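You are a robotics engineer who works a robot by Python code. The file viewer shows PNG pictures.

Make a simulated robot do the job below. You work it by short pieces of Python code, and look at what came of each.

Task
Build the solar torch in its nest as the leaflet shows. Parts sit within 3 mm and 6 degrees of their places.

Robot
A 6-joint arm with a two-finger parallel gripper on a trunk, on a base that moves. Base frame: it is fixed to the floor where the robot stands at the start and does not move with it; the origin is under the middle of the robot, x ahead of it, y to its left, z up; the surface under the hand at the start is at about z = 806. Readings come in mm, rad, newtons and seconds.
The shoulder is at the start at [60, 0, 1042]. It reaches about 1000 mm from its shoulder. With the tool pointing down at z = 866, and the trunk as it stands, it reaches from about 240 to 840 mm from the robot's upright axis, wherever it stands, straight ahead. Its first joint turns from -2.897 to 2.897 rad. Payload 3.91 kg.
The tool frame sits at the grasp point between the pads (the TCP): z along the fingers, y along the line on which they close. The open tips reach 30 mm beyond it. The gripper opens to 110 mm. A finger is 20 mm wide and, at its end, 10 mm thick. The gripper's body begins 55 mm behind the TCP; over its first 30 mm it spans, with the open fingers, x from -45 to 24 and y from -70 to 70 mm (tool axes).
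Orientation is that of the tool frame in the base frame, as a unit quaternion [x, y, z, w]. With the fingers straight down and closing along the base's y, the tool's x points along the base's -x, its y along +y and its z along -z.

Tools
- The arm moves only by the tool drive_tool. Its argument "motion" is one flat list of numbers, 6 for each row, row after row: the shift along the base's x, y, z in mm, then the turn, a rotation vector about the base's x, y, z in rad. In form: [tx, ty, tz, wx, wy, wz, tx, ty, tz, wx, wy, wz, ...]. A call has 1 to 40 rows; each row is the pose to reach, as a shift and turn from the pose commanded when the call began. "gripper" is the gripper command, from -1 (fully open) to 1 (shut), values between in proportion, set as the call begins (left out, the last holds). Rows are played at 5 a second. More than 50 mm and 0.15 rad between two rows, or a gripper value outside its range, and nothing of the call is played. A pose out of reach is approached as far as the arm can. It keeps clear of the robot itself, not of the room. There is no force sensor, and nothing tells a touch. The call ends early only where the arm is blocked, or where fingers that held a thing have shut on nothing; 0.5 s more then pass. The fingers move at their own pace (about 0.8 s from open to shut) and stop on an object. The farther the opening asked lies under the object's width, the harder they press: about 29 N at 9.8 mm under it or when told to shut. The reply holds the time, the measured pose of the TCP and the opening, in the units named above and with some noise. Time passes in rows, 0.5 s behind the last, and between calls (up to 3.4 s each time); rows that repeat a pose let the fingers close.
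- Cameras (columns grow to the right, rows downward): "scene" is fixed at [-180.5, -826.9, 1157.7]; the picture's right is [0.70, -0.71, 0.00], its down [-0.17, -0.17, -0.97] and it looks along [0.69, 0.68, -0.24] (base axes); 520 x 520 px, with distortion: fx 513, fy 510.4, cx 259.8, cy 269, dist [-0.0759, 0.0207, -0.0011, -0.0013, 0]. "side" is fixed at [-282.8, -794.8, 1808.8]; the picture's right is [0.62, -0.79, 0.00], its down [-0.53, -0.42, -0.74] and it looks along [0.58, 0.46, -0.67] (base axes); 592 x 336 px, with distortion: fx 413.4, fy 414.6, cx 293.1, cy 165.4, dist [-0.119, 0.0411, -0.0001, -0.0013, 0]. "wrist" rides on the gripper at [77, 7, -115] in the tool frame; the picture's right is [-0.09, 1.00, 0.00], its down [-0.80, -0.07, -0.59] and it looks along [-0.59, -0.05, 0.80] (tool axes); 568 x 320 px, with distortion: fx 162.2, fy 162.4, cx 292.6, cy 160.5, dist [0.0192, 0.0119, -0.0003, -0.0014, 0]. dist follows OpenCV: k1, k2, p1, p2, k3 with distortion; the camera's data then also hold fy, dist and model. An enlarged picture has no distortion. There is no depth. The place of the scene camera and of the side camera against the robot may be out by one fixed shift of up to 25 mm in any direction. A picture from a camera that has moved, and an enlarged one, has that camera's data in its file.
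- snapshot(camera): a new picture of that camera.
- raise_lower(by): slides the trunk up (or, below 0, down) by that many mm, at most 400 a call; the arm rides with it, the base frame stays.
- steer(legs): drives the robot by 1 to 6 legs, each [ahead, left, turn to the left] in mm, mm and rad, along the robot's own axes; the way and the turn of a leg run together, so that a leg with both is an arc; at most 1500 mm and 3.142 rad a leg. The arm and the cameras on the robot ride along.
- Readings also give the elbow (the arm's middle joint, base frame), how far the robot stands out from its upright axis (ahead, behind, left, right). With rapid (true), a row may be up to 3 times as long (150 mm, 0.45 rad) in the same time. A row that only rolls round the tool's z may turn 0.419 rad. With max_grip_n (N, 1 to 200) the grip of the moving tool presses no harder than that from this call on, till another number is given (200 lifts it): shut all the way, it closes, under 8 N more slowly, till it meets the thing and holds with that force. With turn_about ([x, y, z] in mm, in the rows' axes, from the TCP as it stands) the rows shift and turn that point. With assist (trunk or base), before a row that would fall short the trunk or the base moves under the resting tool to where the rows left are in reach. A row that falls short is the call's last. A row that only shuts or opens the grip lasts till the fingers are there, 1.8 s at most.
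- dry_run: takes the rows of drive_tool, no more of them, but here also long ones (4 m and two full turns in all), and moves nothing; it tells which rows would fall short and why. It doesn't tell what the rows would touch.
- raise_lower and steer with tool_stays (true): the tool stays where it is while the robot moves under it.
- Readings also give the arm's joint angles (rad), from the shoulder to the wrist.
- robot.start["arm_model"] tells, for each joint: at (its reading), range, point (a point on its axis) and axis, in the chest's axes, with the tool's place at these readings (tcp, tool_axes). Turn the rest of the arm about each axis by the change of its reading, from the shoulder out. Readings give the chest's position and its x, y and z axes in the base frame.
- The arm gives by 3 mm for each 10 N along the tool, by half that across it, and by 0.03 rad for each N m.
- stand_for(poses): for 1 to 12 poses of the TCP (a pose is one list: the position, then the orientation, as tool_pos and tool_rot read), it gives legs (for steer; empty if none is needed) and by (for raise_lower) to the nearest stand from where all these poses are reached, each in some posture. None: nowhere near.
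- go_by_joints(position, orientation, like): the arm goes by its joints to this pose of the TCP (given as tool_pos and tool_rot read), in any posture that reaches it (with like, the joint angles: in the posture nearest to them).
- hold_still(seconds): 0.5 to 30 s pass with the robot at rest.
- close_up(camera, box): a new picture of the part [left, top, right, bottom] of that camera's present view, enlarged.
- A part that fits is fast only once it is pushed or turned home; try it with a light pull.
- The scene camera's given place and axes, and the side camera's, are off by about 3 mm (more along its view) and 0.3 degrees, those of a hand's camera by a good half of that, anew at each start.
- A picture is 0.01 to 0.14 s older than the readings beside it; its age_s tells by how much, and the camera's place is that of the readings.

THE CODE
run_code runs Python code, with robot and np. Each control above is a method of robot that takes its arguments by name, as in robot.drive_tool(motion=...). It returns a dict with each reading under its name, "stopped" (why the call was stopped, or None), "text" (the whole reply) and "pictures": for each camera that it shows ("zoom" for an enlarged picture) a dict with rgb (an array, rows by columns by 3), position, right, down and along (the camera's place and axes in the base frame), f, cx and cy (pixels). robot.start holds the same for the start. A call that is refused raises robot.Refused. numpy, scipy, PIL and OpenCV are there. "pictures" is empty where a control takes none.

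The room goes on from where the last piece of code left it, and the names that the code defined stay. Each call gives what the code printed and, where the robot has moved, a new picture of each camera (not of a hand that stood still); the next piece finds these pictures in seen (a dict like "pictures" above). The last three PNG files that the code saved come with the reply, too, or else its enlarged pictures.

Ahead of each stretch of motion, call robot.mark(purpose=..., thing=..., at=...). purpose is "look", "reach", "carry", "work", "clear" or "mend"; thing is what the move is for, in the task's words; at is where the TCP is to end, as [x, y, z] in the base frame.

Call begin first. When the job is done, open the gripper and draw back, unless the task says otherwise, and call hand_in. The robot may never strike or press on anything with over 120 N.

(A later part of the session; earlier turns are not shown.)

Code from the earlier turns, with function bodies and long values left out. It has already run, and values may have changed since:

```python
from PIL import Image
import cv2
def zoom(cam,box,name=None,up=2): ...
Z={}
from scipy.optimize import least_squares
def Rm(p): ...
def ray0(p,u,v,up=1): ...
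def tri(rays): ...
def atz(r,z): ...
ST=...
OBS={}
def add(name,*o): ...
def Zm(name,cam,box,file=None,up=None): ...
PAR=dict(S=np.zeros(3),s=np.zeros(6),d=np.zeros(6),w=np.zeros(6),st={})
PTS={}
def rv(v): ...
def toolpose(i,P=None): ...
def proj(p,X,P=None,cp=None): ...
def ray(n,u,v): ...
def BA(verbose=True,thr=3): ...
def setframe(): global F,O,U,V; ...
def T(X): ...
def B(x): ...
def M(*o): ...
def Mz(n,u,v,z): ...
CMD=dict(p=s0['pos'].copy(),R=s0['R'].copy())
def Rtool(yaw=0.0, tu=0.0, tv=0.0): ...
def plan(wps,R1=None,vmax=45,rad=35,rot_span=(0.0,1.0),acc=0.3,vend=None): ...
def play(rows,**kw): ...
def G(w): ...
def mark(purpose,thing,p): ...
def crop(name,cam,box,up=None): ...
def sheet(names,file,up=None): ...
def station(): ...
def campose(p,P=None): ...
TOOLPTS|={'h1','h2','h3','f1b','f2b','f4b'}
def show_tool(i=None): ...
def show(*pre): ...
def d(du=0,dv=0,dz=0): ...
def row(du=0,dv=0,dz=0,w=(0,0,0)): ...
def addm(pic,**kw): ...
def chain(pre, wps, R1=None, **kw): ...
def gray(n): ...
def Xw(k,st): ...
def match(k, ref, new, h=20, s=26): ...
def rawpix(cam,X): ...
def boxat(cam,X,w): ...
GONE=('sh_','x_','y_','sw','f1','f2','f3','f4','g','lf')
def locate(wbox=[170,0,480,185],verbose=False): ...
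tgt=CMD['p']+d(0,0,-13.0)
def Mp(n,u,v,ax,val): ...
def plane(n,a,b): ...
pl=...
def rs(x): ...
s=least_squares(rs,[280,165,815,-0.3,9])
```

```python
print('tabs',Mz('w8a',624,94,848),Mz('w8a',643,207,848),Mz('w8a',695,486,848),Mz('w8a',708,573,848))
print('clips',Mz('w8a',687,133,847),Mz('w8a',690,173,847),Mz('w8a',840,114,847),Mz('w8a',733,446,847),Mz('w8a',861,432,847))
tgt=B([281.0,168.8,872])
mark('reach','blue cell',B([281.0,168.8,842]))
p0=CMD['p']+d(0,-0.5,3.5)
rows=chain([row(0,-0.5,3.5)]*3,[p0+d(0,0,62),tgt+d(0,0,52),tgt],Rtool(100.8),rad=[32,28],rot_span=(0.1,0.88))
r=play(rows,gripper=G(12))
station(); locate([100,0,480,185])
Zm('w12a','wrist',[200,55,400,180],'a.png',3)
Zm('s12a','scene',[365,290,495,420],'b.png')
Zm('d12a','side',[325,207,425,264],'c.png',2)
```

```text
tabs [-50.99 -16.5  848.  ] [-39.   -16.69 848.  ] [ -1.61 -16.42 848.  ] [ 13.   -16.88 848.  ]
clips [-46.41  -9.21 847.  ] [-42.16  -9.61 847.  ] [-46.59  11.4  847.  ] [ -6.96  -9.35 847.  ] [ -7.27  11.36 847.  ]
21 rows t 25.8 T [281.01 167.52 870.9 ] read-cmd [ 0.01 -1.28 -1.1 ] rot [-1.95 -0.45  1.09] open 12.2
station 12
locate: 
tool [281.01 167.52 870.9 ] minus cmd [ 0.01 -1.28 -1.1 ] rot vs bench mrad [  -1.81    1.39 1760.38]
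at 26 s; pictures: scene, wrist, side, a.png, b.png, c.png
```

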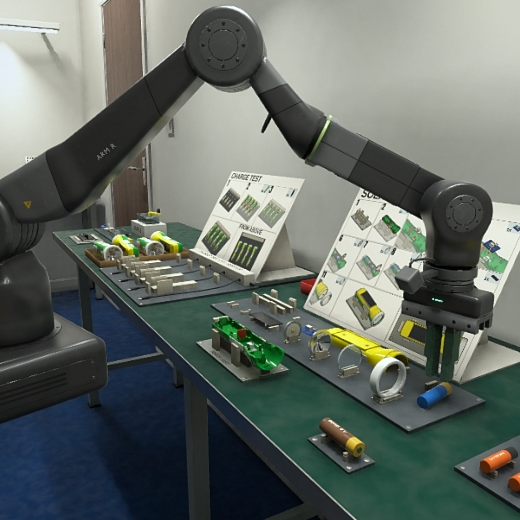

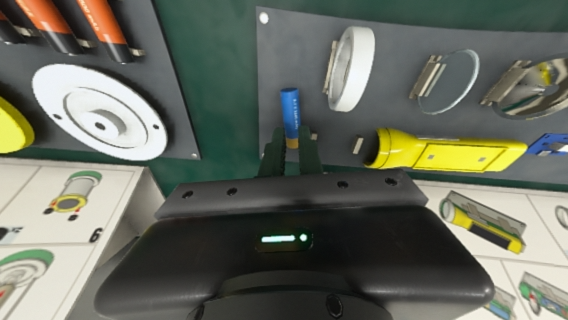

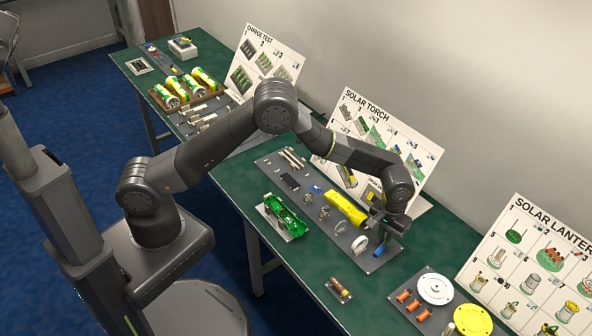

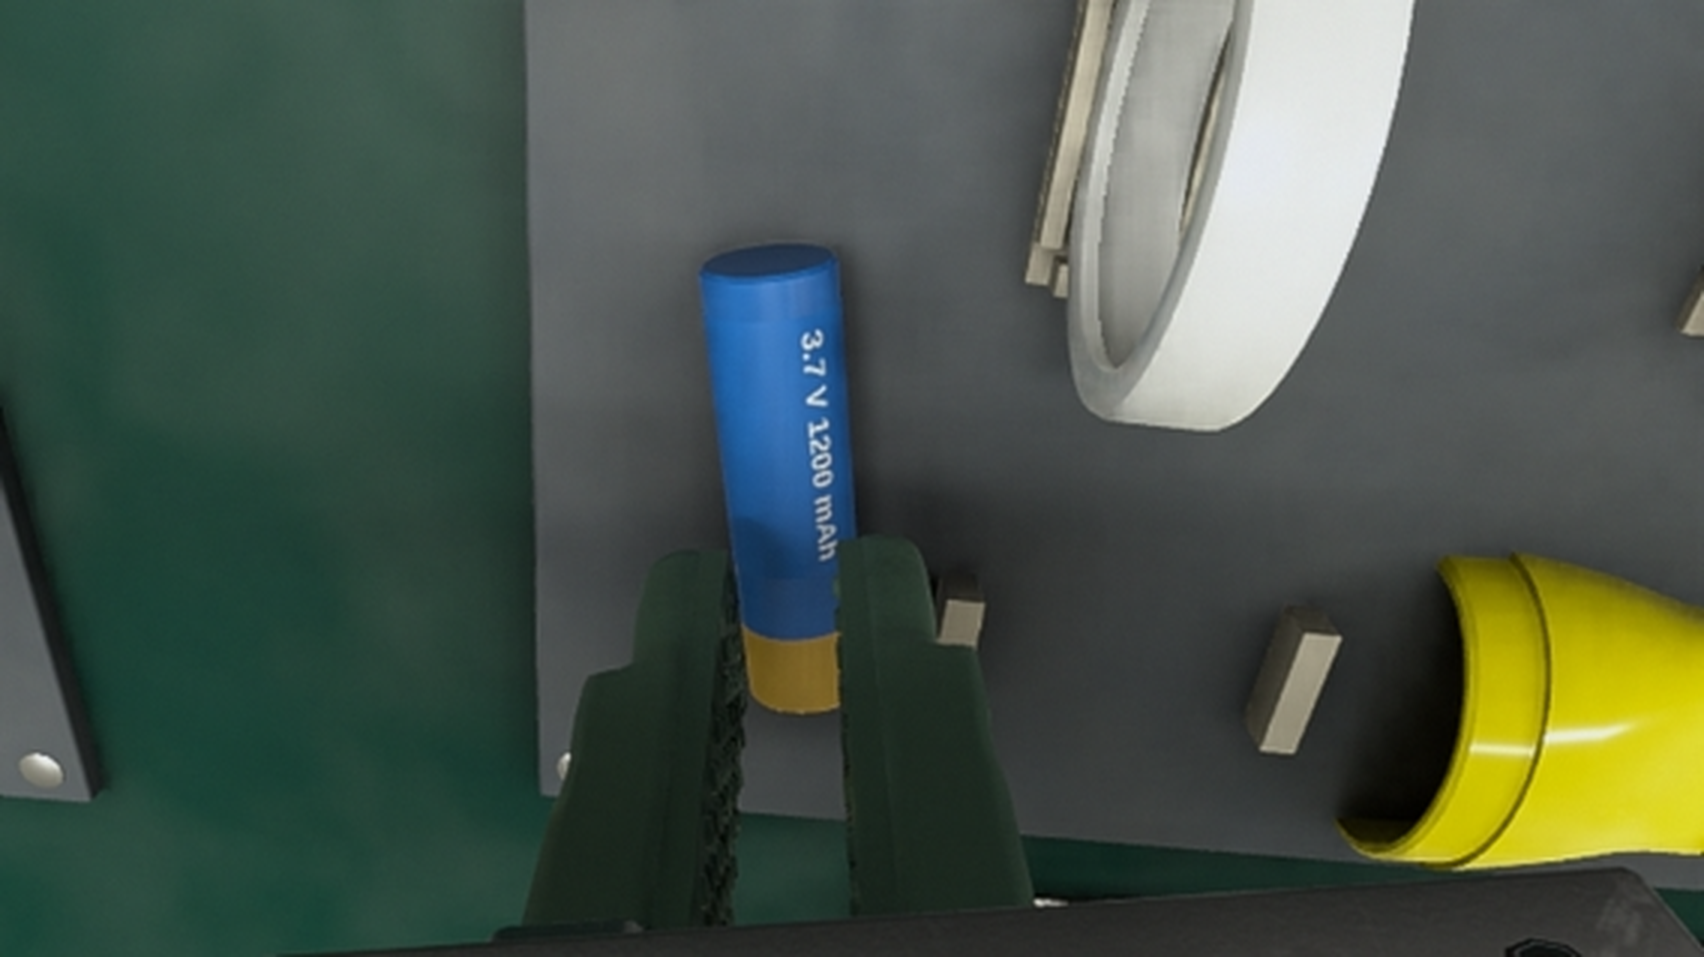

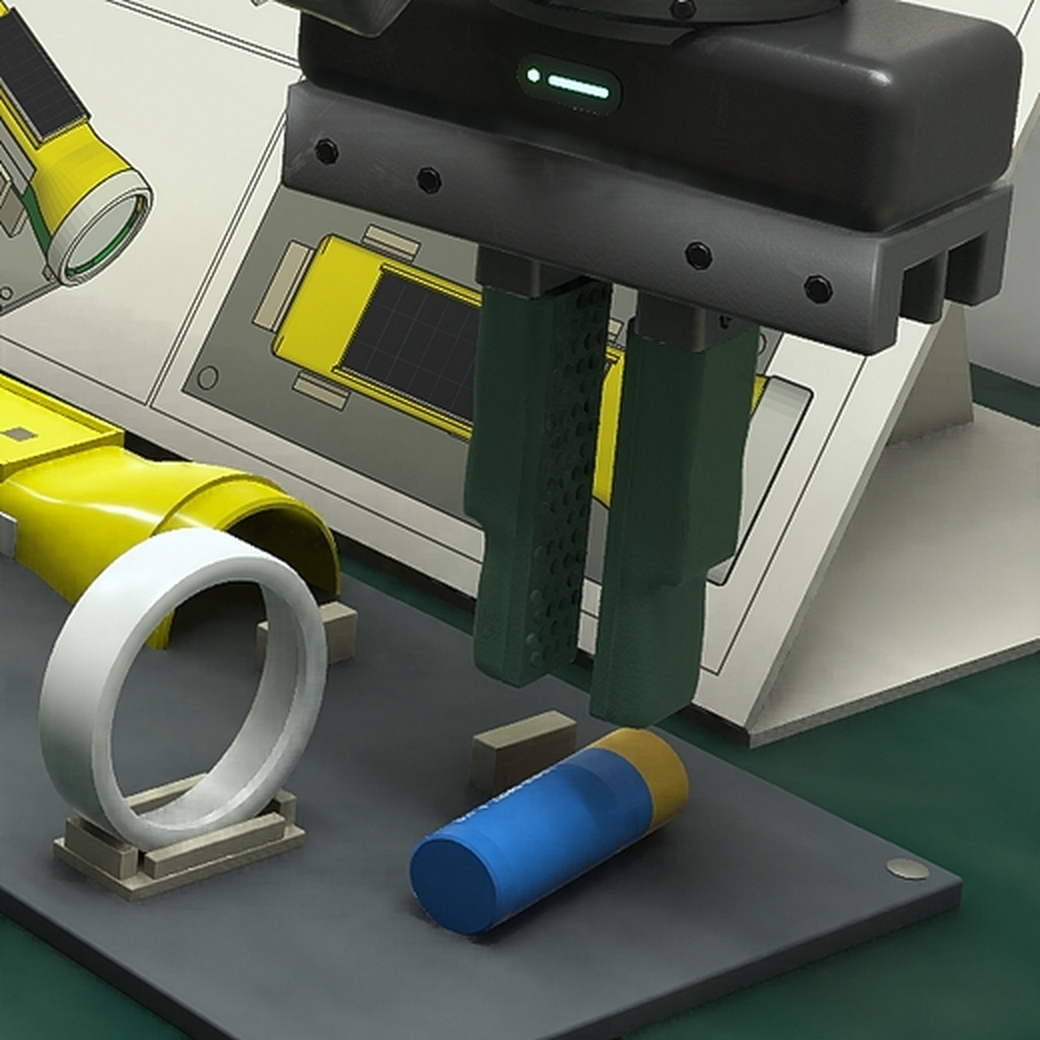

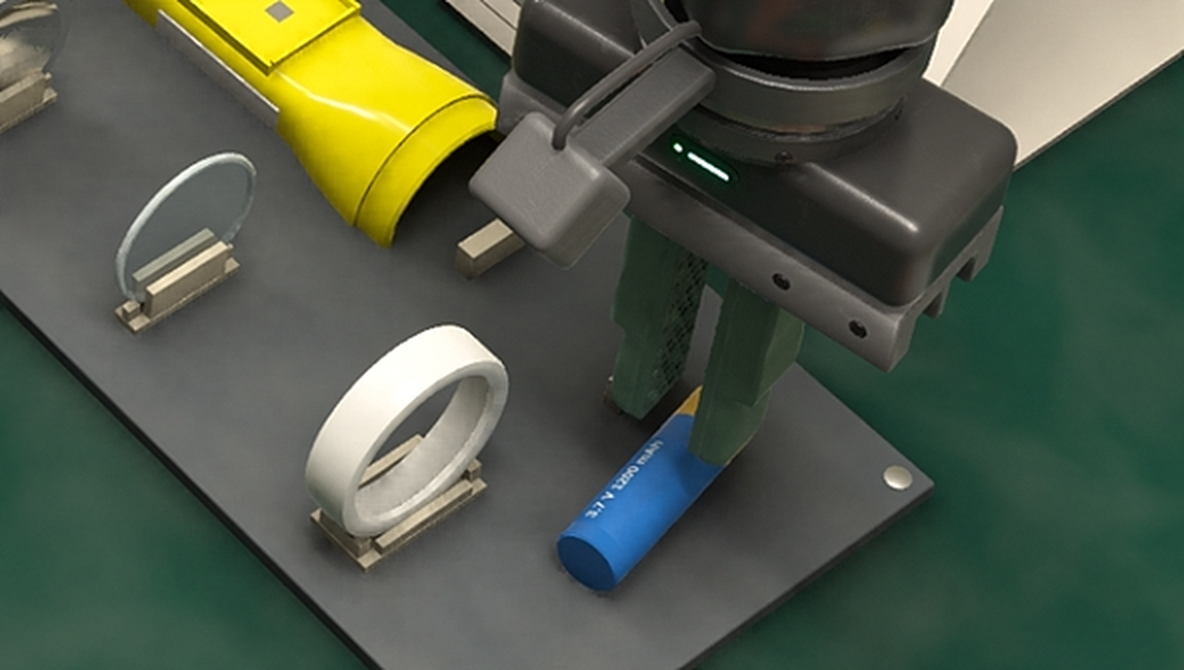

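```python
addm('s12a',g1=(326,151),g2=(429,179),g3=(698,255),g4=(818,289),T3=(908,869)); addm('d12a',g3=(781,282),g4=(858,329),T3=(897,477)); addm('w12a',k1=(984,602),k4=(948,600))
Zm('w12b','wrist',[245,0,568,182],'a.png',3)
Zm('s12n','scene',[205,305,292,392],'b.png',2)
Zm('d12n','side',[235,188,335,245],'c.png',2)
```

```text
at 26 s; pictures: a.png, b.png, c.png
```

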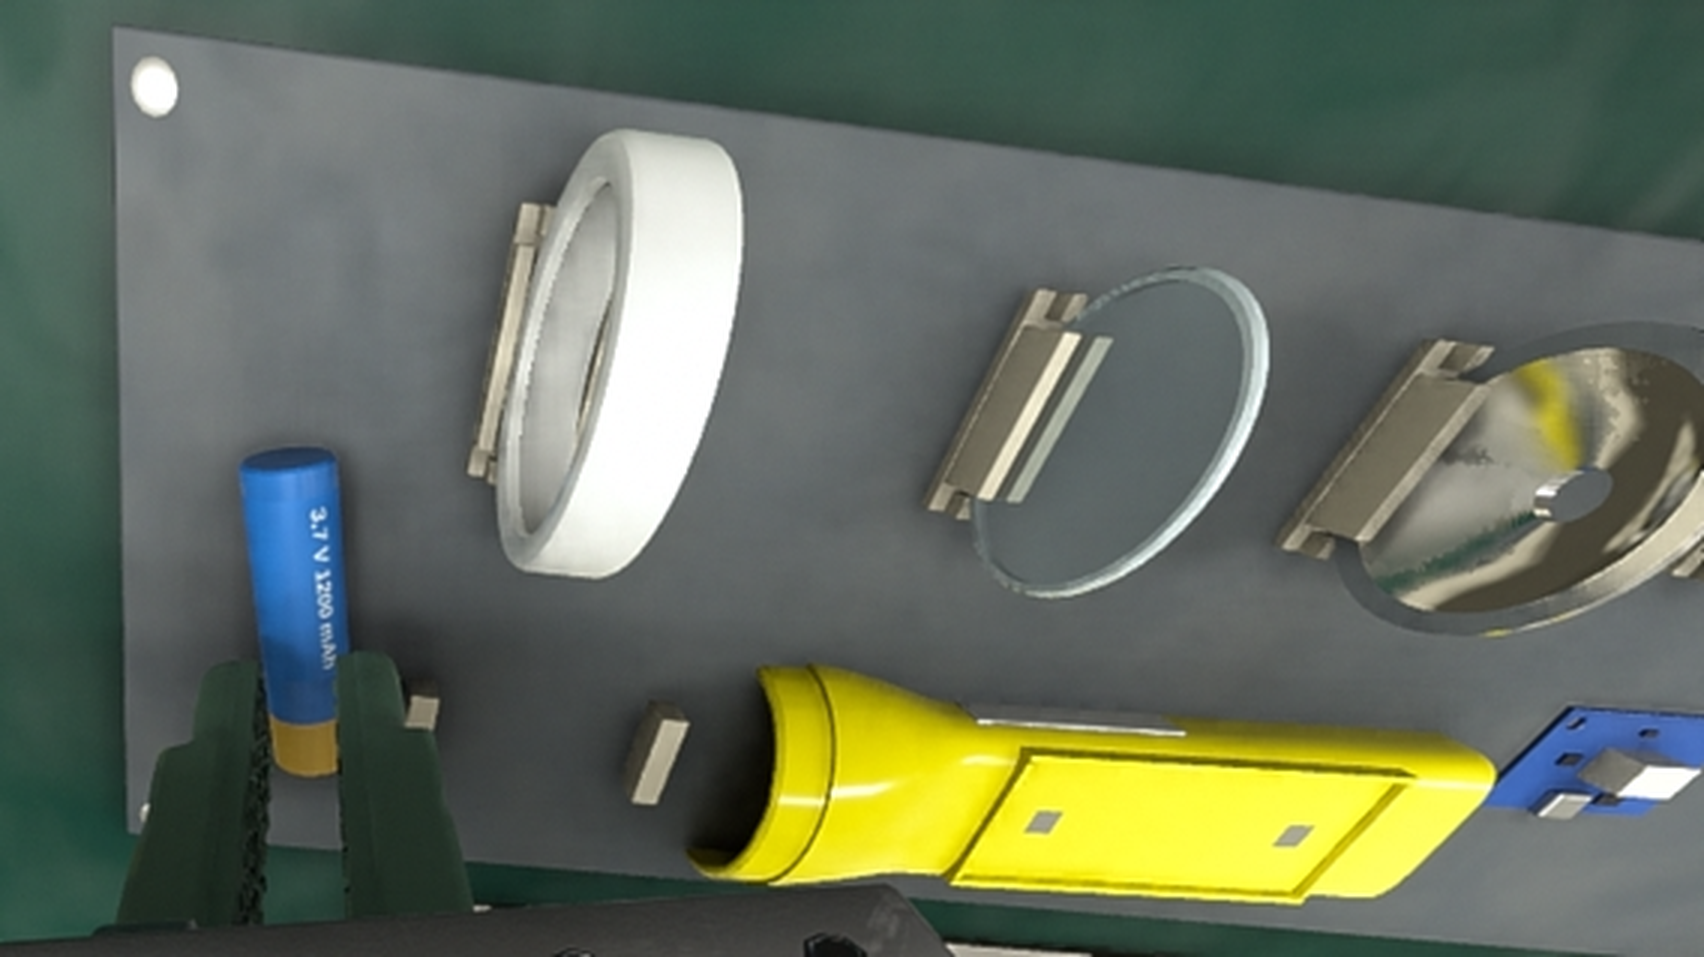

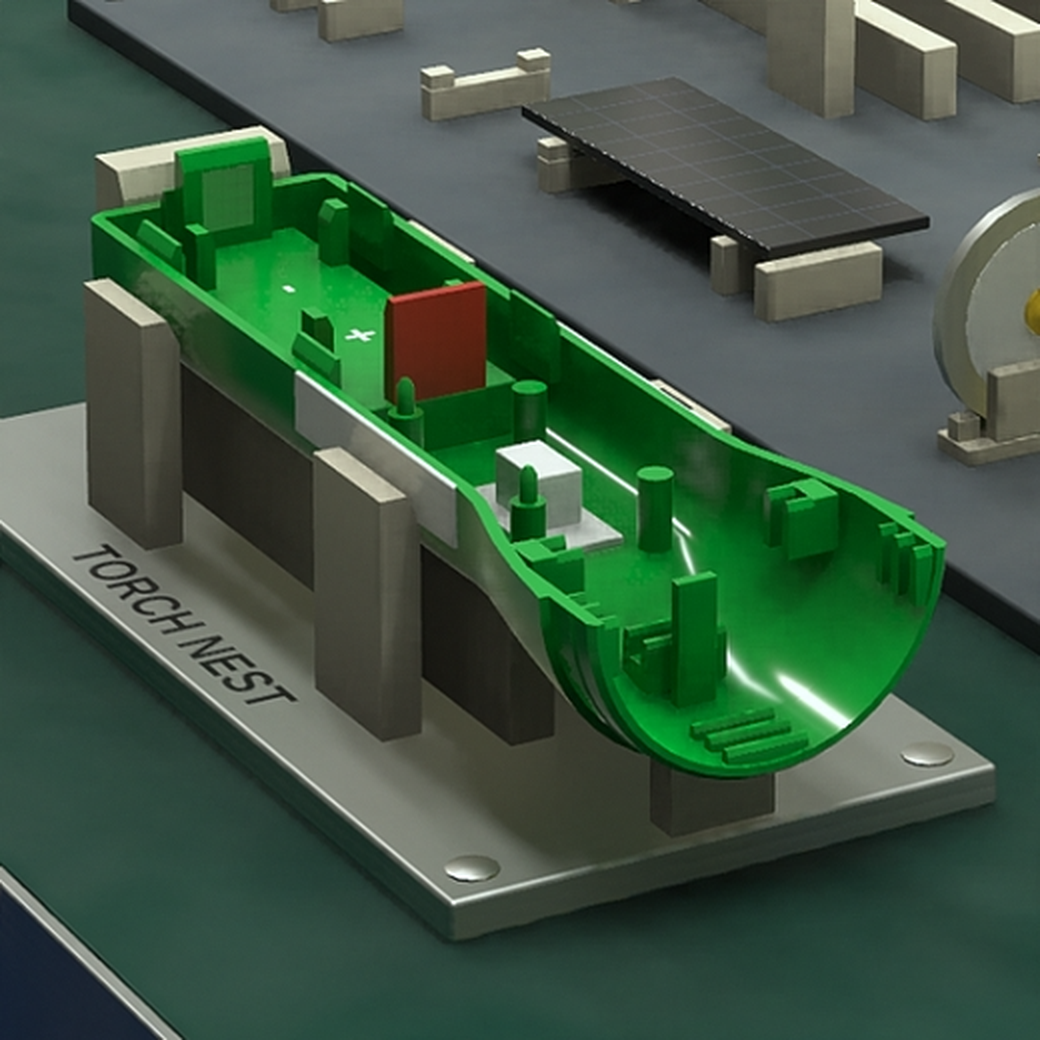

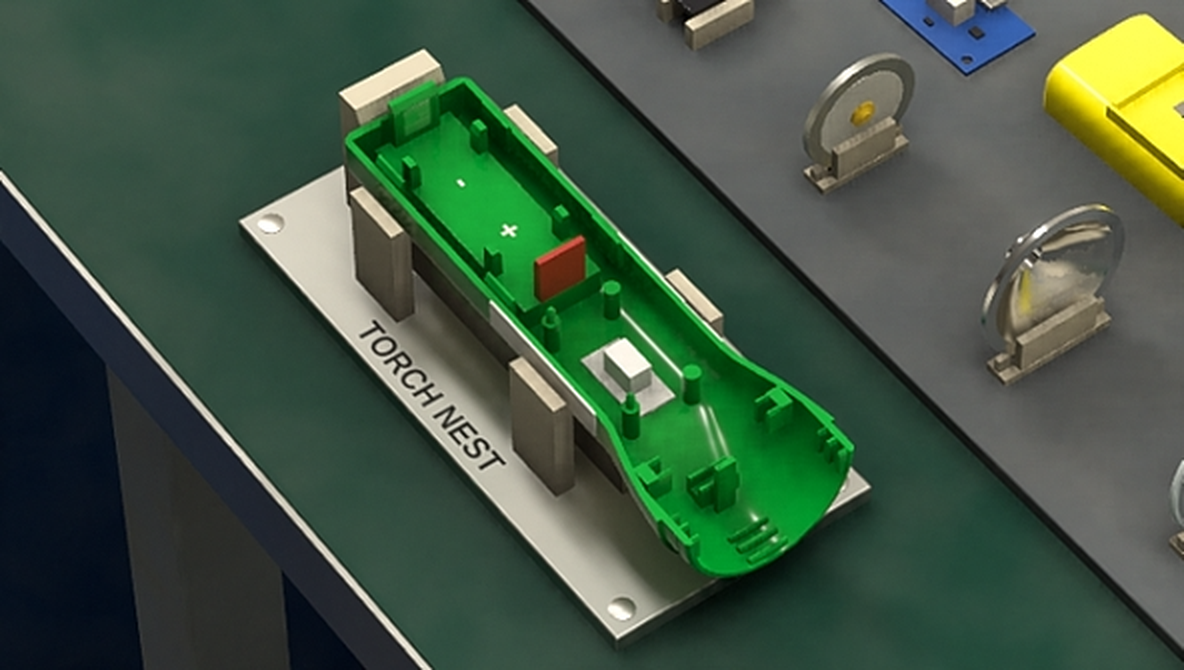

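```python
addm('w12b',T4=(155,86),ypad2=(1044,823),ypad1=(1294,836),pcb4=(1567,707),pcbh2=(1575,723),k1=(437,697),k4=(413,696))
GONE+=('n_',)
BA(False);BA(); show('A','B','C','D','T','k','ypad','pcb'); show_tool()
pl=[plane('d_end',(928,541),(1132,325)),plane('d_end',(1012,616),(1211,397)),plane('s_end',(604,632),(848,494)),plane('s_end',(692,750),(932,604)),plane('w12a',(699,280),(729,545)),plane('w12a',(840,268),(857,535))]
s=least_squares(rs,[280,165,815,-0.3,9]); print(s.x,np.degrees(s.x[3]),s.fun)
print('minus end',M(('s_end',641,694),('d_end',963,584),('w12a',769,261)),'plus end top',Mz('w12a',800,713,s.x[2]+9))
print('posts',M(('s12n',529,387),('d12n',610,287)),M(('s12n',655,473),('d12n',691,371)),'knob',M(('s12n',538,441),('d12n',622,337)),M(('s12n',582,468),('d12n',652,366)))
print('red inner',Mz('w10a',462,133,839.1),Mz('w10a',457,183,853),Mz('w10a',457,205,855),Mz('w10a',459,228,855))
print('tail plate',Mz('w4a',778,263,853),Mz('w4a',775,233,855),M(('s5n',287,255),('d5n',596,170)),M(('s5n',606,448),('d5n',816,397)))
```

```text
big sh_h1 d_shell [-2.86 -0.98]
  big sh_h2 d_shell [-3.22  1.  ]
  big pan4 s_shell [-0.96  3.2 ]
  big pcb4 w12b [2.74 1.62]
rms px 0.6969177072350717
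{'S': array([-9.68,  2.46, -0.27]), 's': array([-1.85, -1.26,  0.7 , -5.52, -0.62,  4.42]), 'd': array([ 1.38,  1.39, -0.72,  0.87, -0.41,  0.47]), 'w': array([-0.36,  0.57, -0.98, -1.44, -2.78, -0.1 ])}
{3: array([-0.03, -1.41,  0.  , -1.71,  0.57, -1.19]), 4: array([-0.04,  0.61, -0.03, -0.26, -0.74,  0.04]), 5: array([ 0.78, -0.21,  0.07,  0.82,  0.14,  0.09]), 6: array([-0.58, -0.33,  0.3 ,  1.05,  1.49,  0.4 ]), 8: array([ 0.22,  0.73,  0.1 ,  0.73,  0.53, -1.7 ]), 12: array([-0.05, -0.25,  0.02,  0.76,  1.18,  0.26])}
A [-82.46 -35.01 805.39]; B [ 83.52 -34.81 805.36]; C [ 83.52  34.99 805.37]; D [-82.5   34.95 805.38]; T1 [-272.     79.75  805.6 ]; T2 [-272.2   219.73  805.57]; T3 [313.47 220.1  805.61]; T4 [313.45  80.2  805.56]; pcb1 [-54.32 154.54 806.47]; pcb2 [-55.21 181.41 806.54]; pcb3 [-11.32 182.95 806.54]; pcb4 [-10.39 156.48 806.47]; pcbh1 [-50.51 158.65 806.56]; pcbh2 [-14.59 159.62 806.67]; ypad1 [ 48.22 187.38 822.17]; ypad2 [108.03 189.63 822.11]; k1 [250.82 175.87 815.27]; k2 [250.52 198.54 814.95]; k3 [256.26 198.32 815.1 ]; k4 [256.25 176.13 815.01]; 

tool [281.27 167.54 870.92] minus cmd [ 0.27 -1.26 -1.08] rot vs bench mrad [  -2.41    2.87 1760.64]
[281.45 164.99 814.23  -0.19   9.21] -10.679699324211096 [-0.18 -0.36  0.04 -0.21 -0.11  0.05  0.06 -0.24 -0.15  0.5   0.19  0.42 -0.01]
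minus end (array([287.68, 131.09, 814.09]), [0.13, 0.05, 0.12]) plus end top [277.03 193.57 823.23]
posts (array([ 18.69,   9.11, 840.96]), [0.1, 0.1]) (array([ 54.74,   8.95, 841.03]), [0.01, 0.01]) knob (array([ 33.6 ,   2.27, 839.47]), [0.17, 0.17]) (array([ 46.78,   2.11, 840.28]), [0.05, 0.05])
red inner [  8.47  -7.98 839.1 ] [  8.1   -7.57 853.  ] [  9.31  -7.61 855.  ] [ 11.42  -7.71 855.  ]
tail plate [-59.17  -5.89 853.  ] [-62.38  -5.51 855.  ] (array([-58.48,  -6.25, 851.95]), [0.07, 0.07]) (array([ 12.15,  -7.33, 855.07]), [0.16, 0.16])
at 26 s; pictures: none, as the robot has not moved
```

```python
def ramp(dl,fr): return [row(dl[0]*min(1,f*1.8),dl[1]*min(1,f*1.8),dl[2]*f) for f in fr]
mark('reach','blue cell',CMD['p']+d(0.2,-3.6,-29.3))
r=play(ramp((0.2,-3.6,-29.3),[.06,.17,.31,.48,.68,.86,.97,1]),gripper=G(28))
station()
GONE=tuple(g for g in GONE if g!='g')
def match(k,ref,new,h=20,s=26):
    X0,X1=Xw(k,Z[ref]['st']),Xw(k,Z[new]['st'])
    def E(n):
        if k in TOOLPTS:
            R=toolpose(Z[n]['st'])[1]; return np.array([[0,0,0],R[:,1],R[:,2]])
        return np.array([[0,0,0],U,V])
    a=proj(ref,X0+E(ref)); b=proj(new,X1+E(new))
    A=(a[1:]-a[0]).T@np.linalg.inv((b[1:]-b[0]).T)
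    if np.linalg.det(A)<=0: return None
    g0,g1=gray(ref),gray(new); c=np.round(b[0]).astype(int)
    H,W=g1.shape[:2]
    if not(h+2<c[0]<W-h-2 and h+2<c[1]<H-h-2): return None
    uv0=np.array(OBS[k][ref],float)
    Mx=np.c_[A,uv0-A@[h,h]]
    t=cv2.warpAffine(g0,Mx,(2*h+1,2*h+1),flags=cv2.INTER_LINEAR|cv2.WARP_INVERSE_MAP,borderMode=cv2.BORDER_REPLICATE)
    win=cv2.getRectSubPix(g1,(2*(h+s)+1,2*(h+s)+1),(float(c[0]),float(c[1])))
    m=cv2.matchTemplate(win,t,cv2.TM_CCOEFF_NORMED); _,q,_,(x,y)=cv2.minMaxLoc(m)
    if not(0<x<2*s and 0<y<2*s): return None
    dx=0.5*(m[y,x-1]-m[y,x+1])/(m[y,x-1]-2*m[y,x]+m[y,x+1]-1e-9); dy=0.5*(m[y-1,x]-m[y+1,x])/(m[y-1,x]-2*m[y,x]+m[y+1,x]-1e-9)
    return q,c+[x-s+dx,y-s+dy]
locate([200,0,520,185])
```

```text
8 rows t 27.7 T [282.27 166.31 842.8 ] read-cmd [1.07 1.11 0.1 ] rot [-4.35  1.05  1.09] open 28.4
station 13
locate: T4/w:0.5 ypad1/w:0.8 ypad2/w:0.8 g1/s:0.4 g2/s:0.7 g3/s:0.5 g4/s:0.7 g3/d:0.2 g4/d:1.0
tool [281.63 165.46 842.39] minus cmd [ 0.43  0.26 -0.31] rot vs bench mrad [  -4.28    2.21 1760.6 ]
at 28 s; pictures: scene, wrist, side, 116_zoom.png, 117_zoom.png, 118_zoom.png
```

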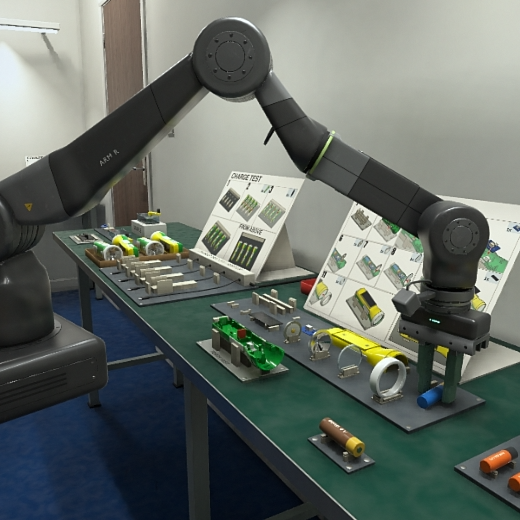

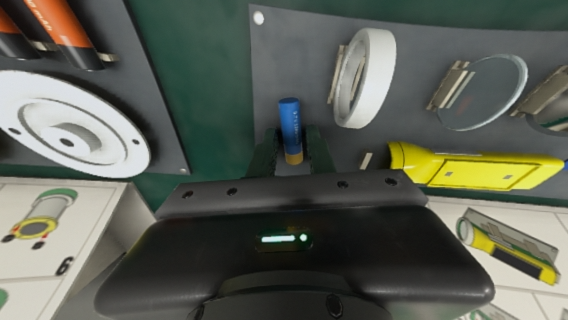

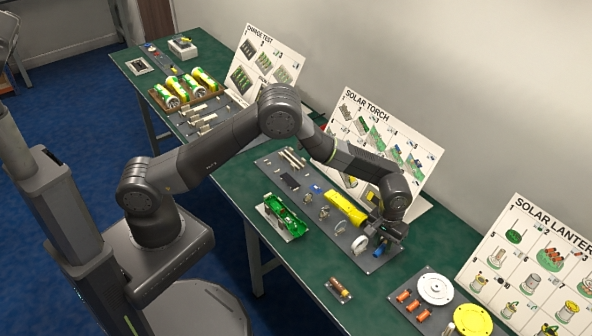

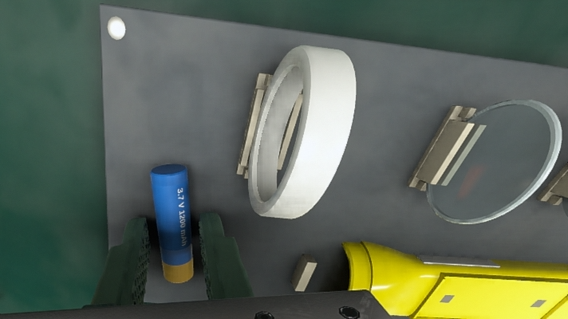

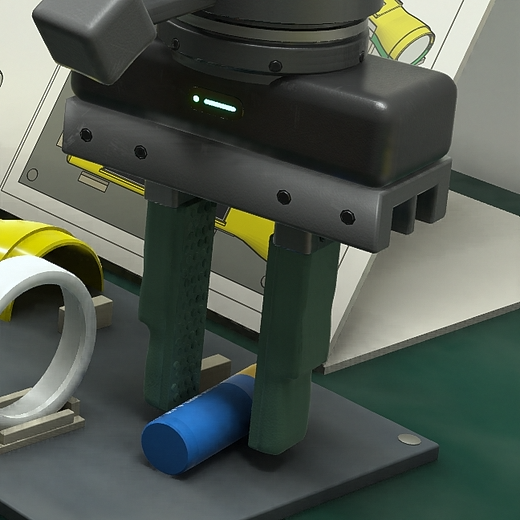

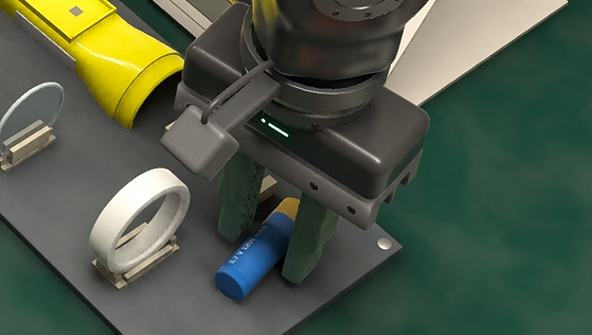

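```python
r=play([row(-0.2,-0.3,-0.8)]*4,gripper=1,max_grip_n=200)
assert 14<r['opening']<20
p0=CMD['p'].copy(); tgt=B([-23.2,-0.7,894.5])
mark('carry','blue cell',B([-23.2,-0.7,875.7]))
r=play(plan([p0+d(0,0,95),tgt+d(0,0,38),tgt],Rtool(),rad=[38,28],rot_span=(0.14,0.9)))
station(); locate()
Zm('w14a','wrist',[200,25,380,180],'a.png',3)
Zm('s14a','scene',[195,275,285,365],'b.png')
```

```text
4 rows t 29.3 T [281.06 165.05 841.2 ] read-cmd [ 0.06  0.15 -0.7 ] rot [-7.8  -1.79  3.09] open 16.7
19 rows t 33.6 T [-23.61  -0.56 896.7 ] read-cmd [-0.41  0.14  2.2 ] rot [-5.61 -0.74 -0.17] open 16.7
station 14
locate: A/w:2.8 D/w:0.9 es1/w:23.0 es2/w:38.0 es4/w:14.5 p3b/w:1.5 pan3/w:1.3 pan4/w:1.3 pcb1/w:1.2 pcb2/w:2.0 pcb3/w:1.0 pcb4/w:1.3 pcbh1/w:0.7 pcbh2/w:1.0 ypad1/w:0.5 h1/s:0.8 h2/s:0.9 h3/s:1.5 h1/d:1.1 h2/d:0.7 h3/d:0.8
tool [-23.29  -1.49 896.21] minus cmd [-0.09 -0.79  1.71] rot vs bench mrad [-4.04 -2.29 -1.47]
at 34 s; pictures: scene, wrist, side, a.png, b.png
```

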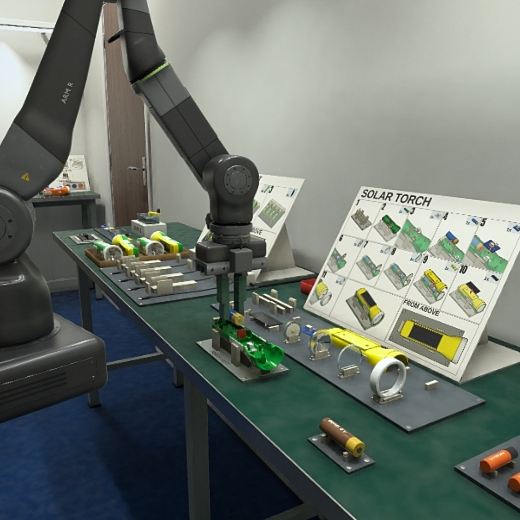

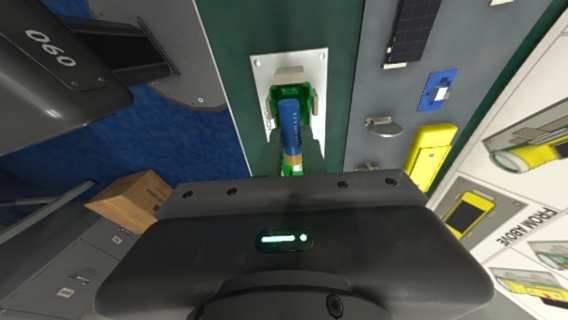

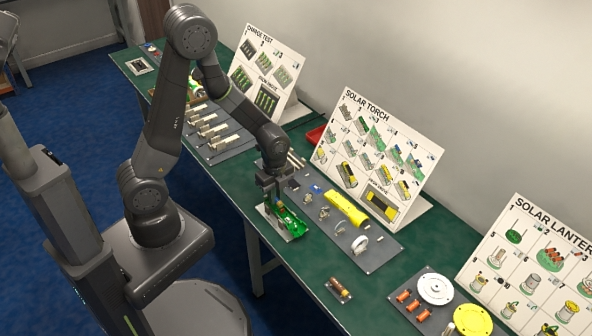

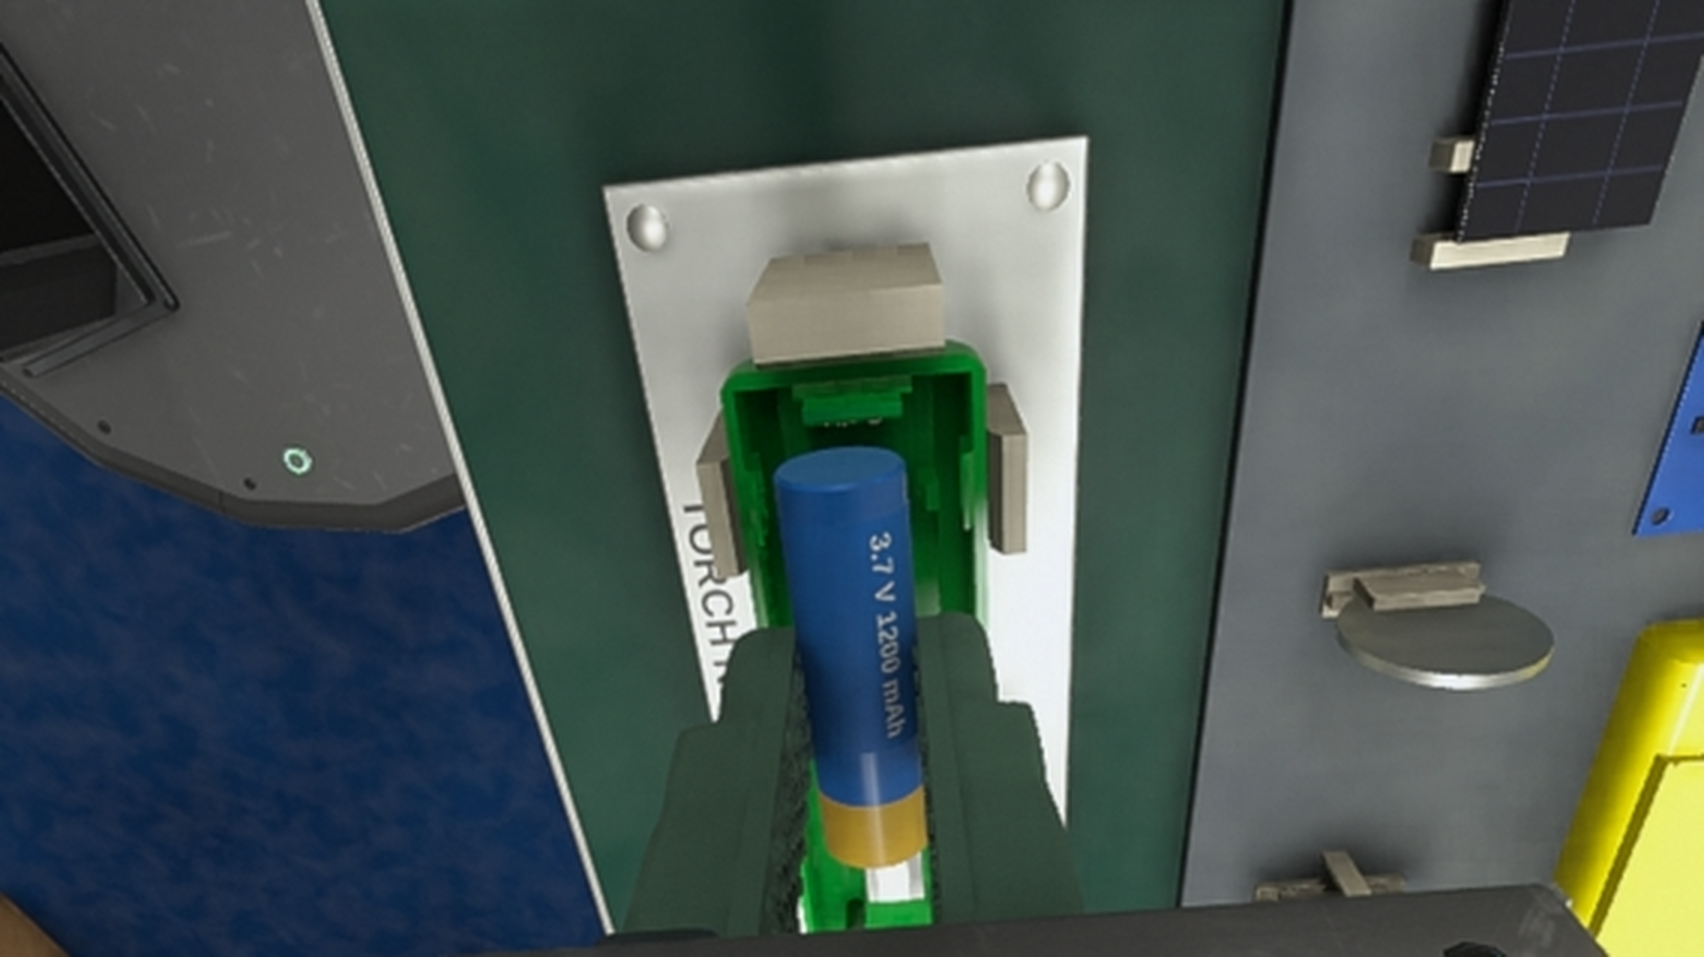

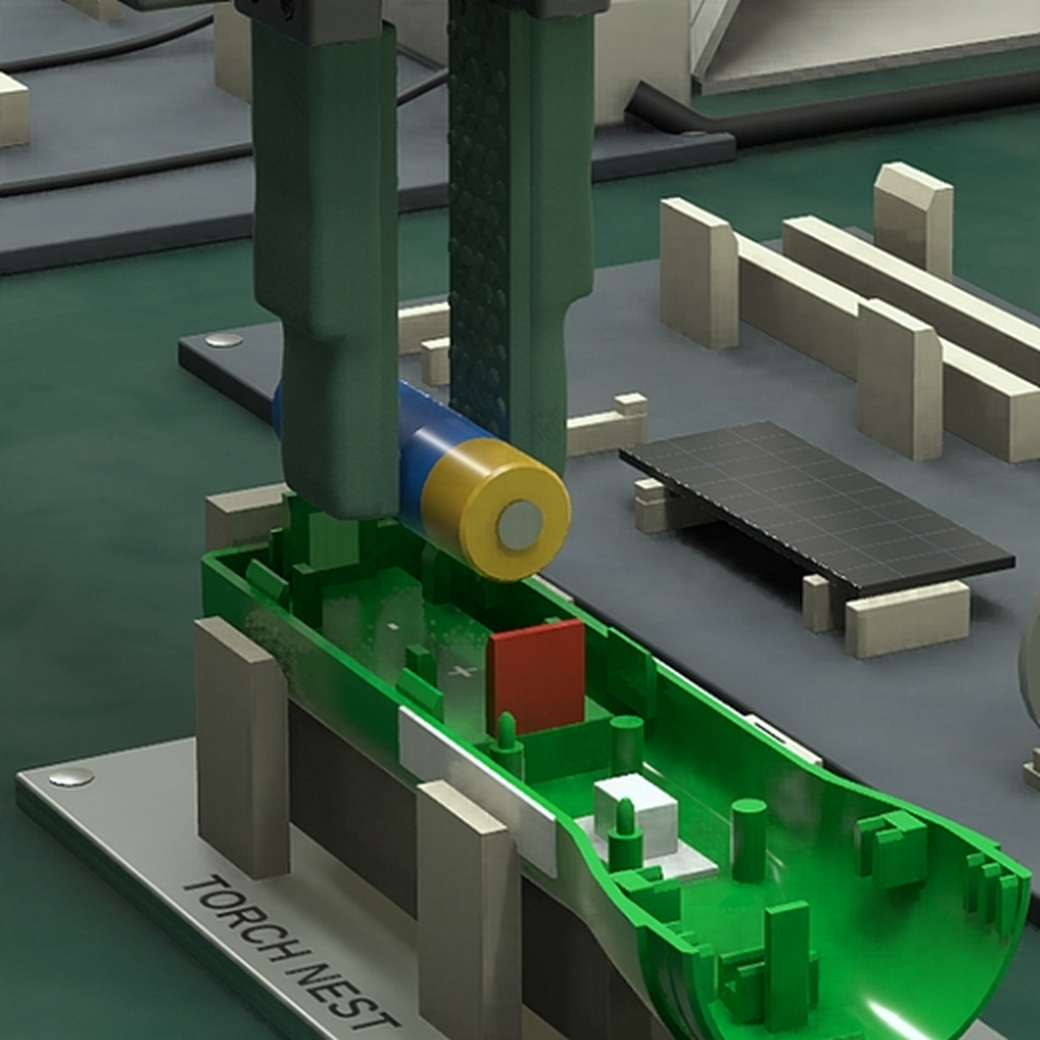

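```python
addm('w14a',A=(649,228),D=(1048,186),es1=(748,304),es2=(943,283),es3=(945,346),es4=(755,363),p1a=(696,464),p1b=(718,577),p3a=(1027,432),p3b=(1026,551),pan3=(1648,223),pan4=(1457,241),pcb4=(1636,535),pcbh2=(1660,516))
def keep(i):
    for n in (f'as{i}',f'ad{i}'):
        for k in ('h1','h2','h3'):
            refs=[m for m in OBS[k] if Z[m]['cam']==Z[n]['cam'] and m[0]!='a']
            b=[x for x in (match(k,m,n) for m in refs) if x and x[0]>0.85]
            if b: add(k,(n,*np.mean([x[1] for x in b],0)))
keep(14); BA(False); show_tool()
tv=T(toolpose(14)[0])
nub=Mp('s14a',520,524,1,tv[1]-0.1); print('nub',nub)
print('minus',Mz('w14a',840,469,nub[2]),'top',Mz('w14a',841,491,nub[2]+8.6),'bot',Mz('w14a',845,447,nub[2]-8.6),'plus top',Mz('w14a',876,869,nub[2]+9))
print('tail plate',Mz('w14a',803,422,852),Mz('w14a',901,414,852),'contact',Mz('w14a',850,424,851),'top back',Mz('w14a',802,399,855))
print('rim',Mz('w14a',722,400,845.5),Mz('w14a',987,380,845.5),Mz('w14a',960,343,845.5))
print('red',Mp('s14a',495,631,2,855),Mp('s14a',584,620,2,855), M(('s12n',394,298),('d12n',539,265)),M(('s12n',486,284),('d12n',585,238)))
```

```text
tool [-23.27  -1.63 896.55] minus cmd [-0.07 -0.93  2.05] rot vs bench mrad [-5.14  0.67 -0.76]
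nub [  7.07  -1.73 869.57]
minus [-57.1   -1.71 869.57] top [-56.84  -1.38 878.17] bot [-57.58  -1.16 860.97] plus top [  6.32  -2.06 878.57]
tail plate [-59.27  -7.56 852.  ] [-59.13   7.23 852.  ] contact [-58.11  -0.57 851.  ] top back [-63.24  -7.04 855.  ]
rim [-61.97 -20.23 845.5 ] [-61.29  20.72 845.5 ] [-66.85  16.78 845.5 ]
red [  9.64  -7.25 855.  ] [ 11.99   6.09 855.  ] (array([ 11.61,  -8.42, 855.25]), [0.12, 0.12]) (array([ 10.15,   7.22, 854.  ]), [0.09, 0.09])
at 34 s; pictures: none, as the robot has not moved
```

```python
tgt=B([-23.6,0.1,873.8]); dl=(tgt-CMD['p'])@F
mark('carry','blue cell',tgt)
r=play([row(dl[0],dl[1],dl[2]*f) for f in [.1,.27,.46,.65,.82,.94,1]])
station(); locate()
Zm('w15a','wrist',[220,50,360,180],'a.png',2)
Zm('s15a','scene',[195,285,285,375],'b.png')
```

```text
7 rows t 35.3 T [-22.9    0.25 877.5 ] read-cmd [0.7  0.15 3.7 ] rot [-5.61 -0.74 -0.17] open 16.7
station 15
locate: A/w:1.6 D/w:0.6 es1/w:27.9 es2/w:0.7 es3/w:0.4 es4/w:0.4 p1a/w:1.6 p3a/w:0.4 p3b/w:1.4 pan3/w:2.6 pan4/w:1.4 pcb1/w:0.7 pcb2/w:2.1 pcb3/w:0.6 pcb4/w:1.1 pcbh1/w:0.3 pcbh2/w:1.0 ypad1/w:0.2 h1/s:0.5 h2/s:0.4 h3/s:0.3 h1/d:1.2 h2/d:0.6 h3/d:1.6
tool [-23.32   0.11 877.35] minus cmd [0.28 0.01 3.55] rot vs bench mrad [-4.66  0.8  -1.09]
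at 35 s; pictures: scene, wrist, side, a.png, b.png
```

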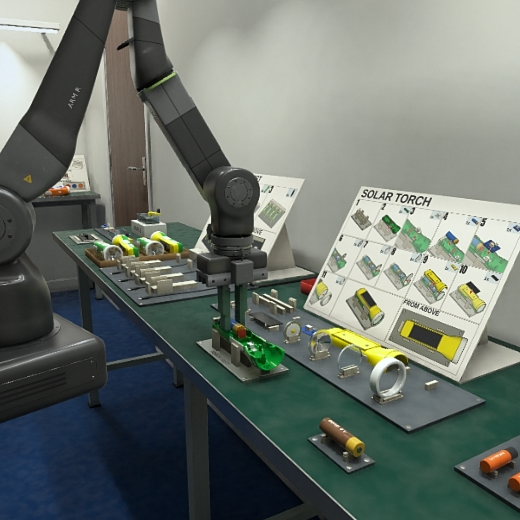

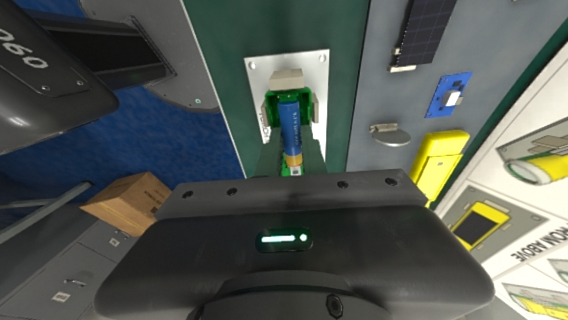

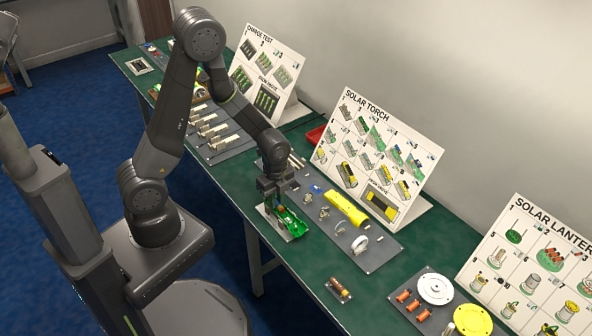

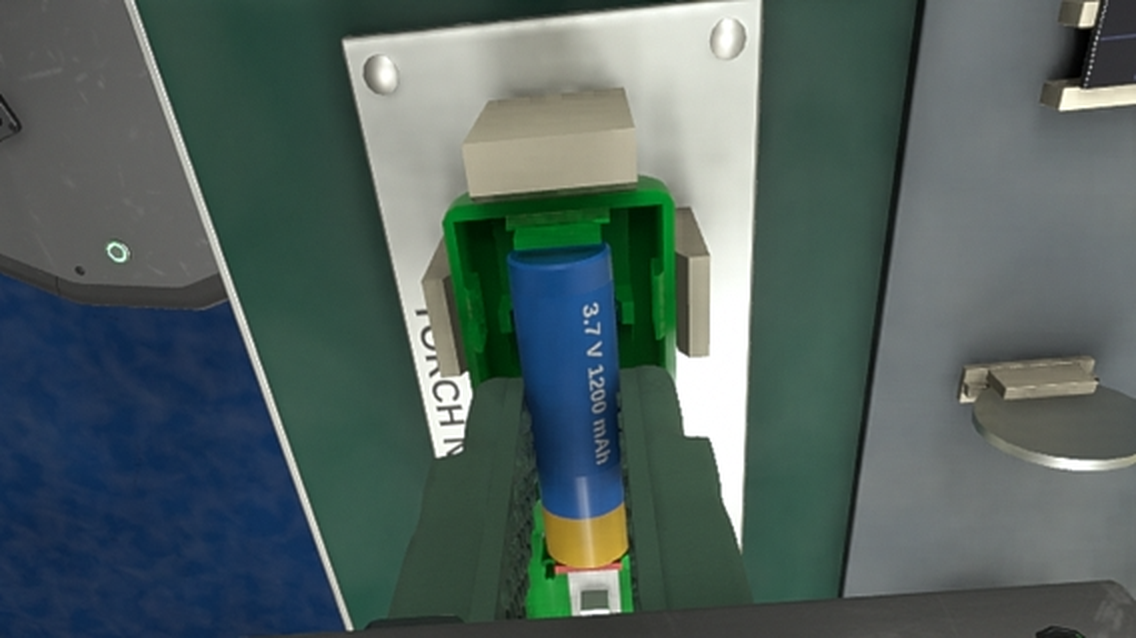

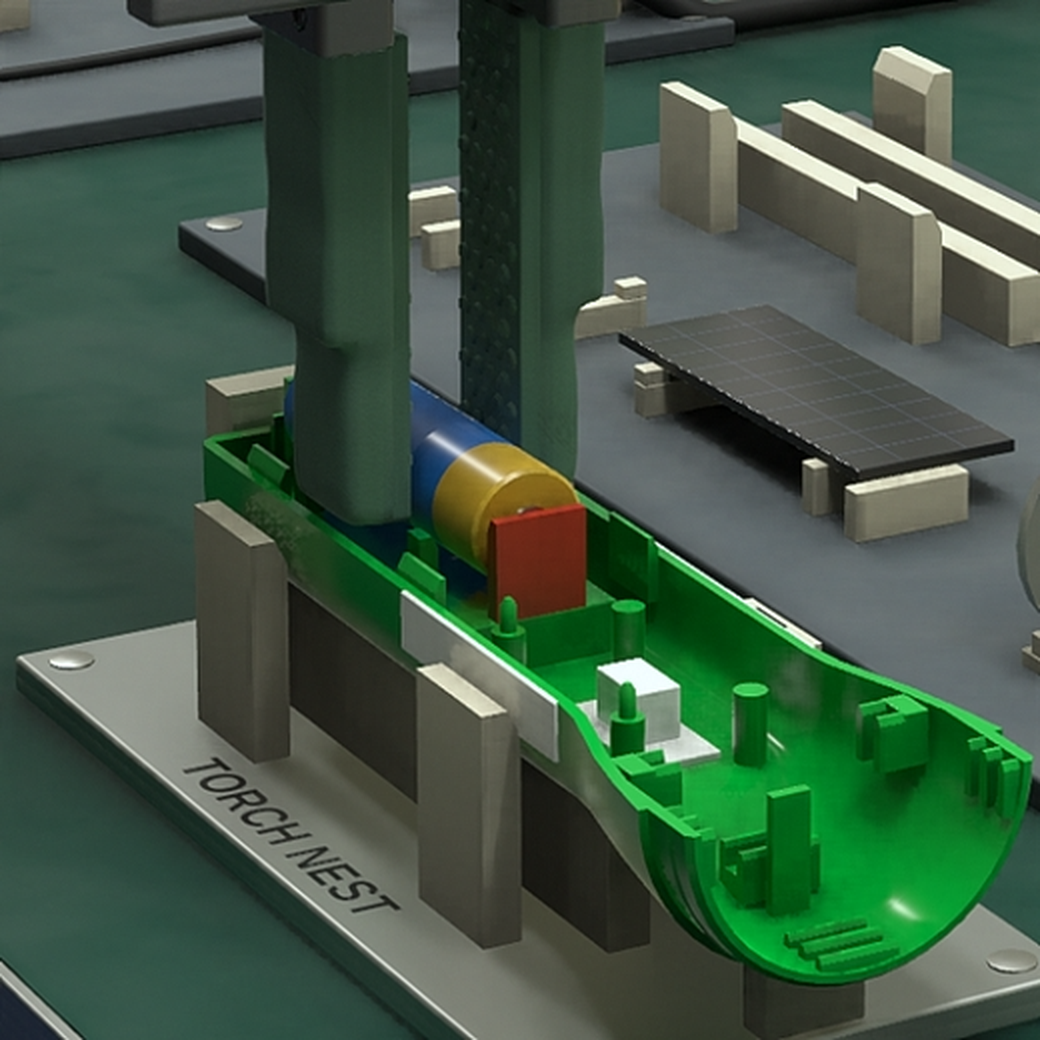

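```python
mark('work','blue cell',CMD['p']+d(0,0,1))
r=play([row(0,0,-2),row(0,0,-4),row(0,0,-5.5)])
station(); locate()
Zm('w16a','wrist',[220,50,360,180],'a.png',2)
Zm('s16a','scene',[195,285,285,375],'b.png')
```

```text
3 rows t 36.1 T [-22.65   1.25 874.9 ] read-cmd [0.95 1.15 6.6 ] rot [-1.96  4.02  2.64] open 16.7
station 16
locate: A/w:1.7 D/w:0.4 es2/w:0.7 es3/w:0.6 es4/w:0.1 p1a/w:1.4 p3a/w:0.7 p3b/w:0.9 pan3/w:2.9 pan4/w:1.9 pcb1/w:1.0 pcb2/w:2.1 pcb3/w:0.7 pcb4/w:2.5 pcbh1/w:0.2 pcbh2/w:0.6 ypad1/w:0.1 h1/s:0.7 h2/s:0.8 h3/s:0.4 h1/d:0.7 h2/d:0.7 h3/d:0.8
tool [-23.25   0.01 874.72] minus cmd [ 0.35 -0.09  6.42] rot vs bench mrad [-2.88  4.54 -1.  ]
at 36 s; pictures: scene, wrist, side, a.png, b.png
```

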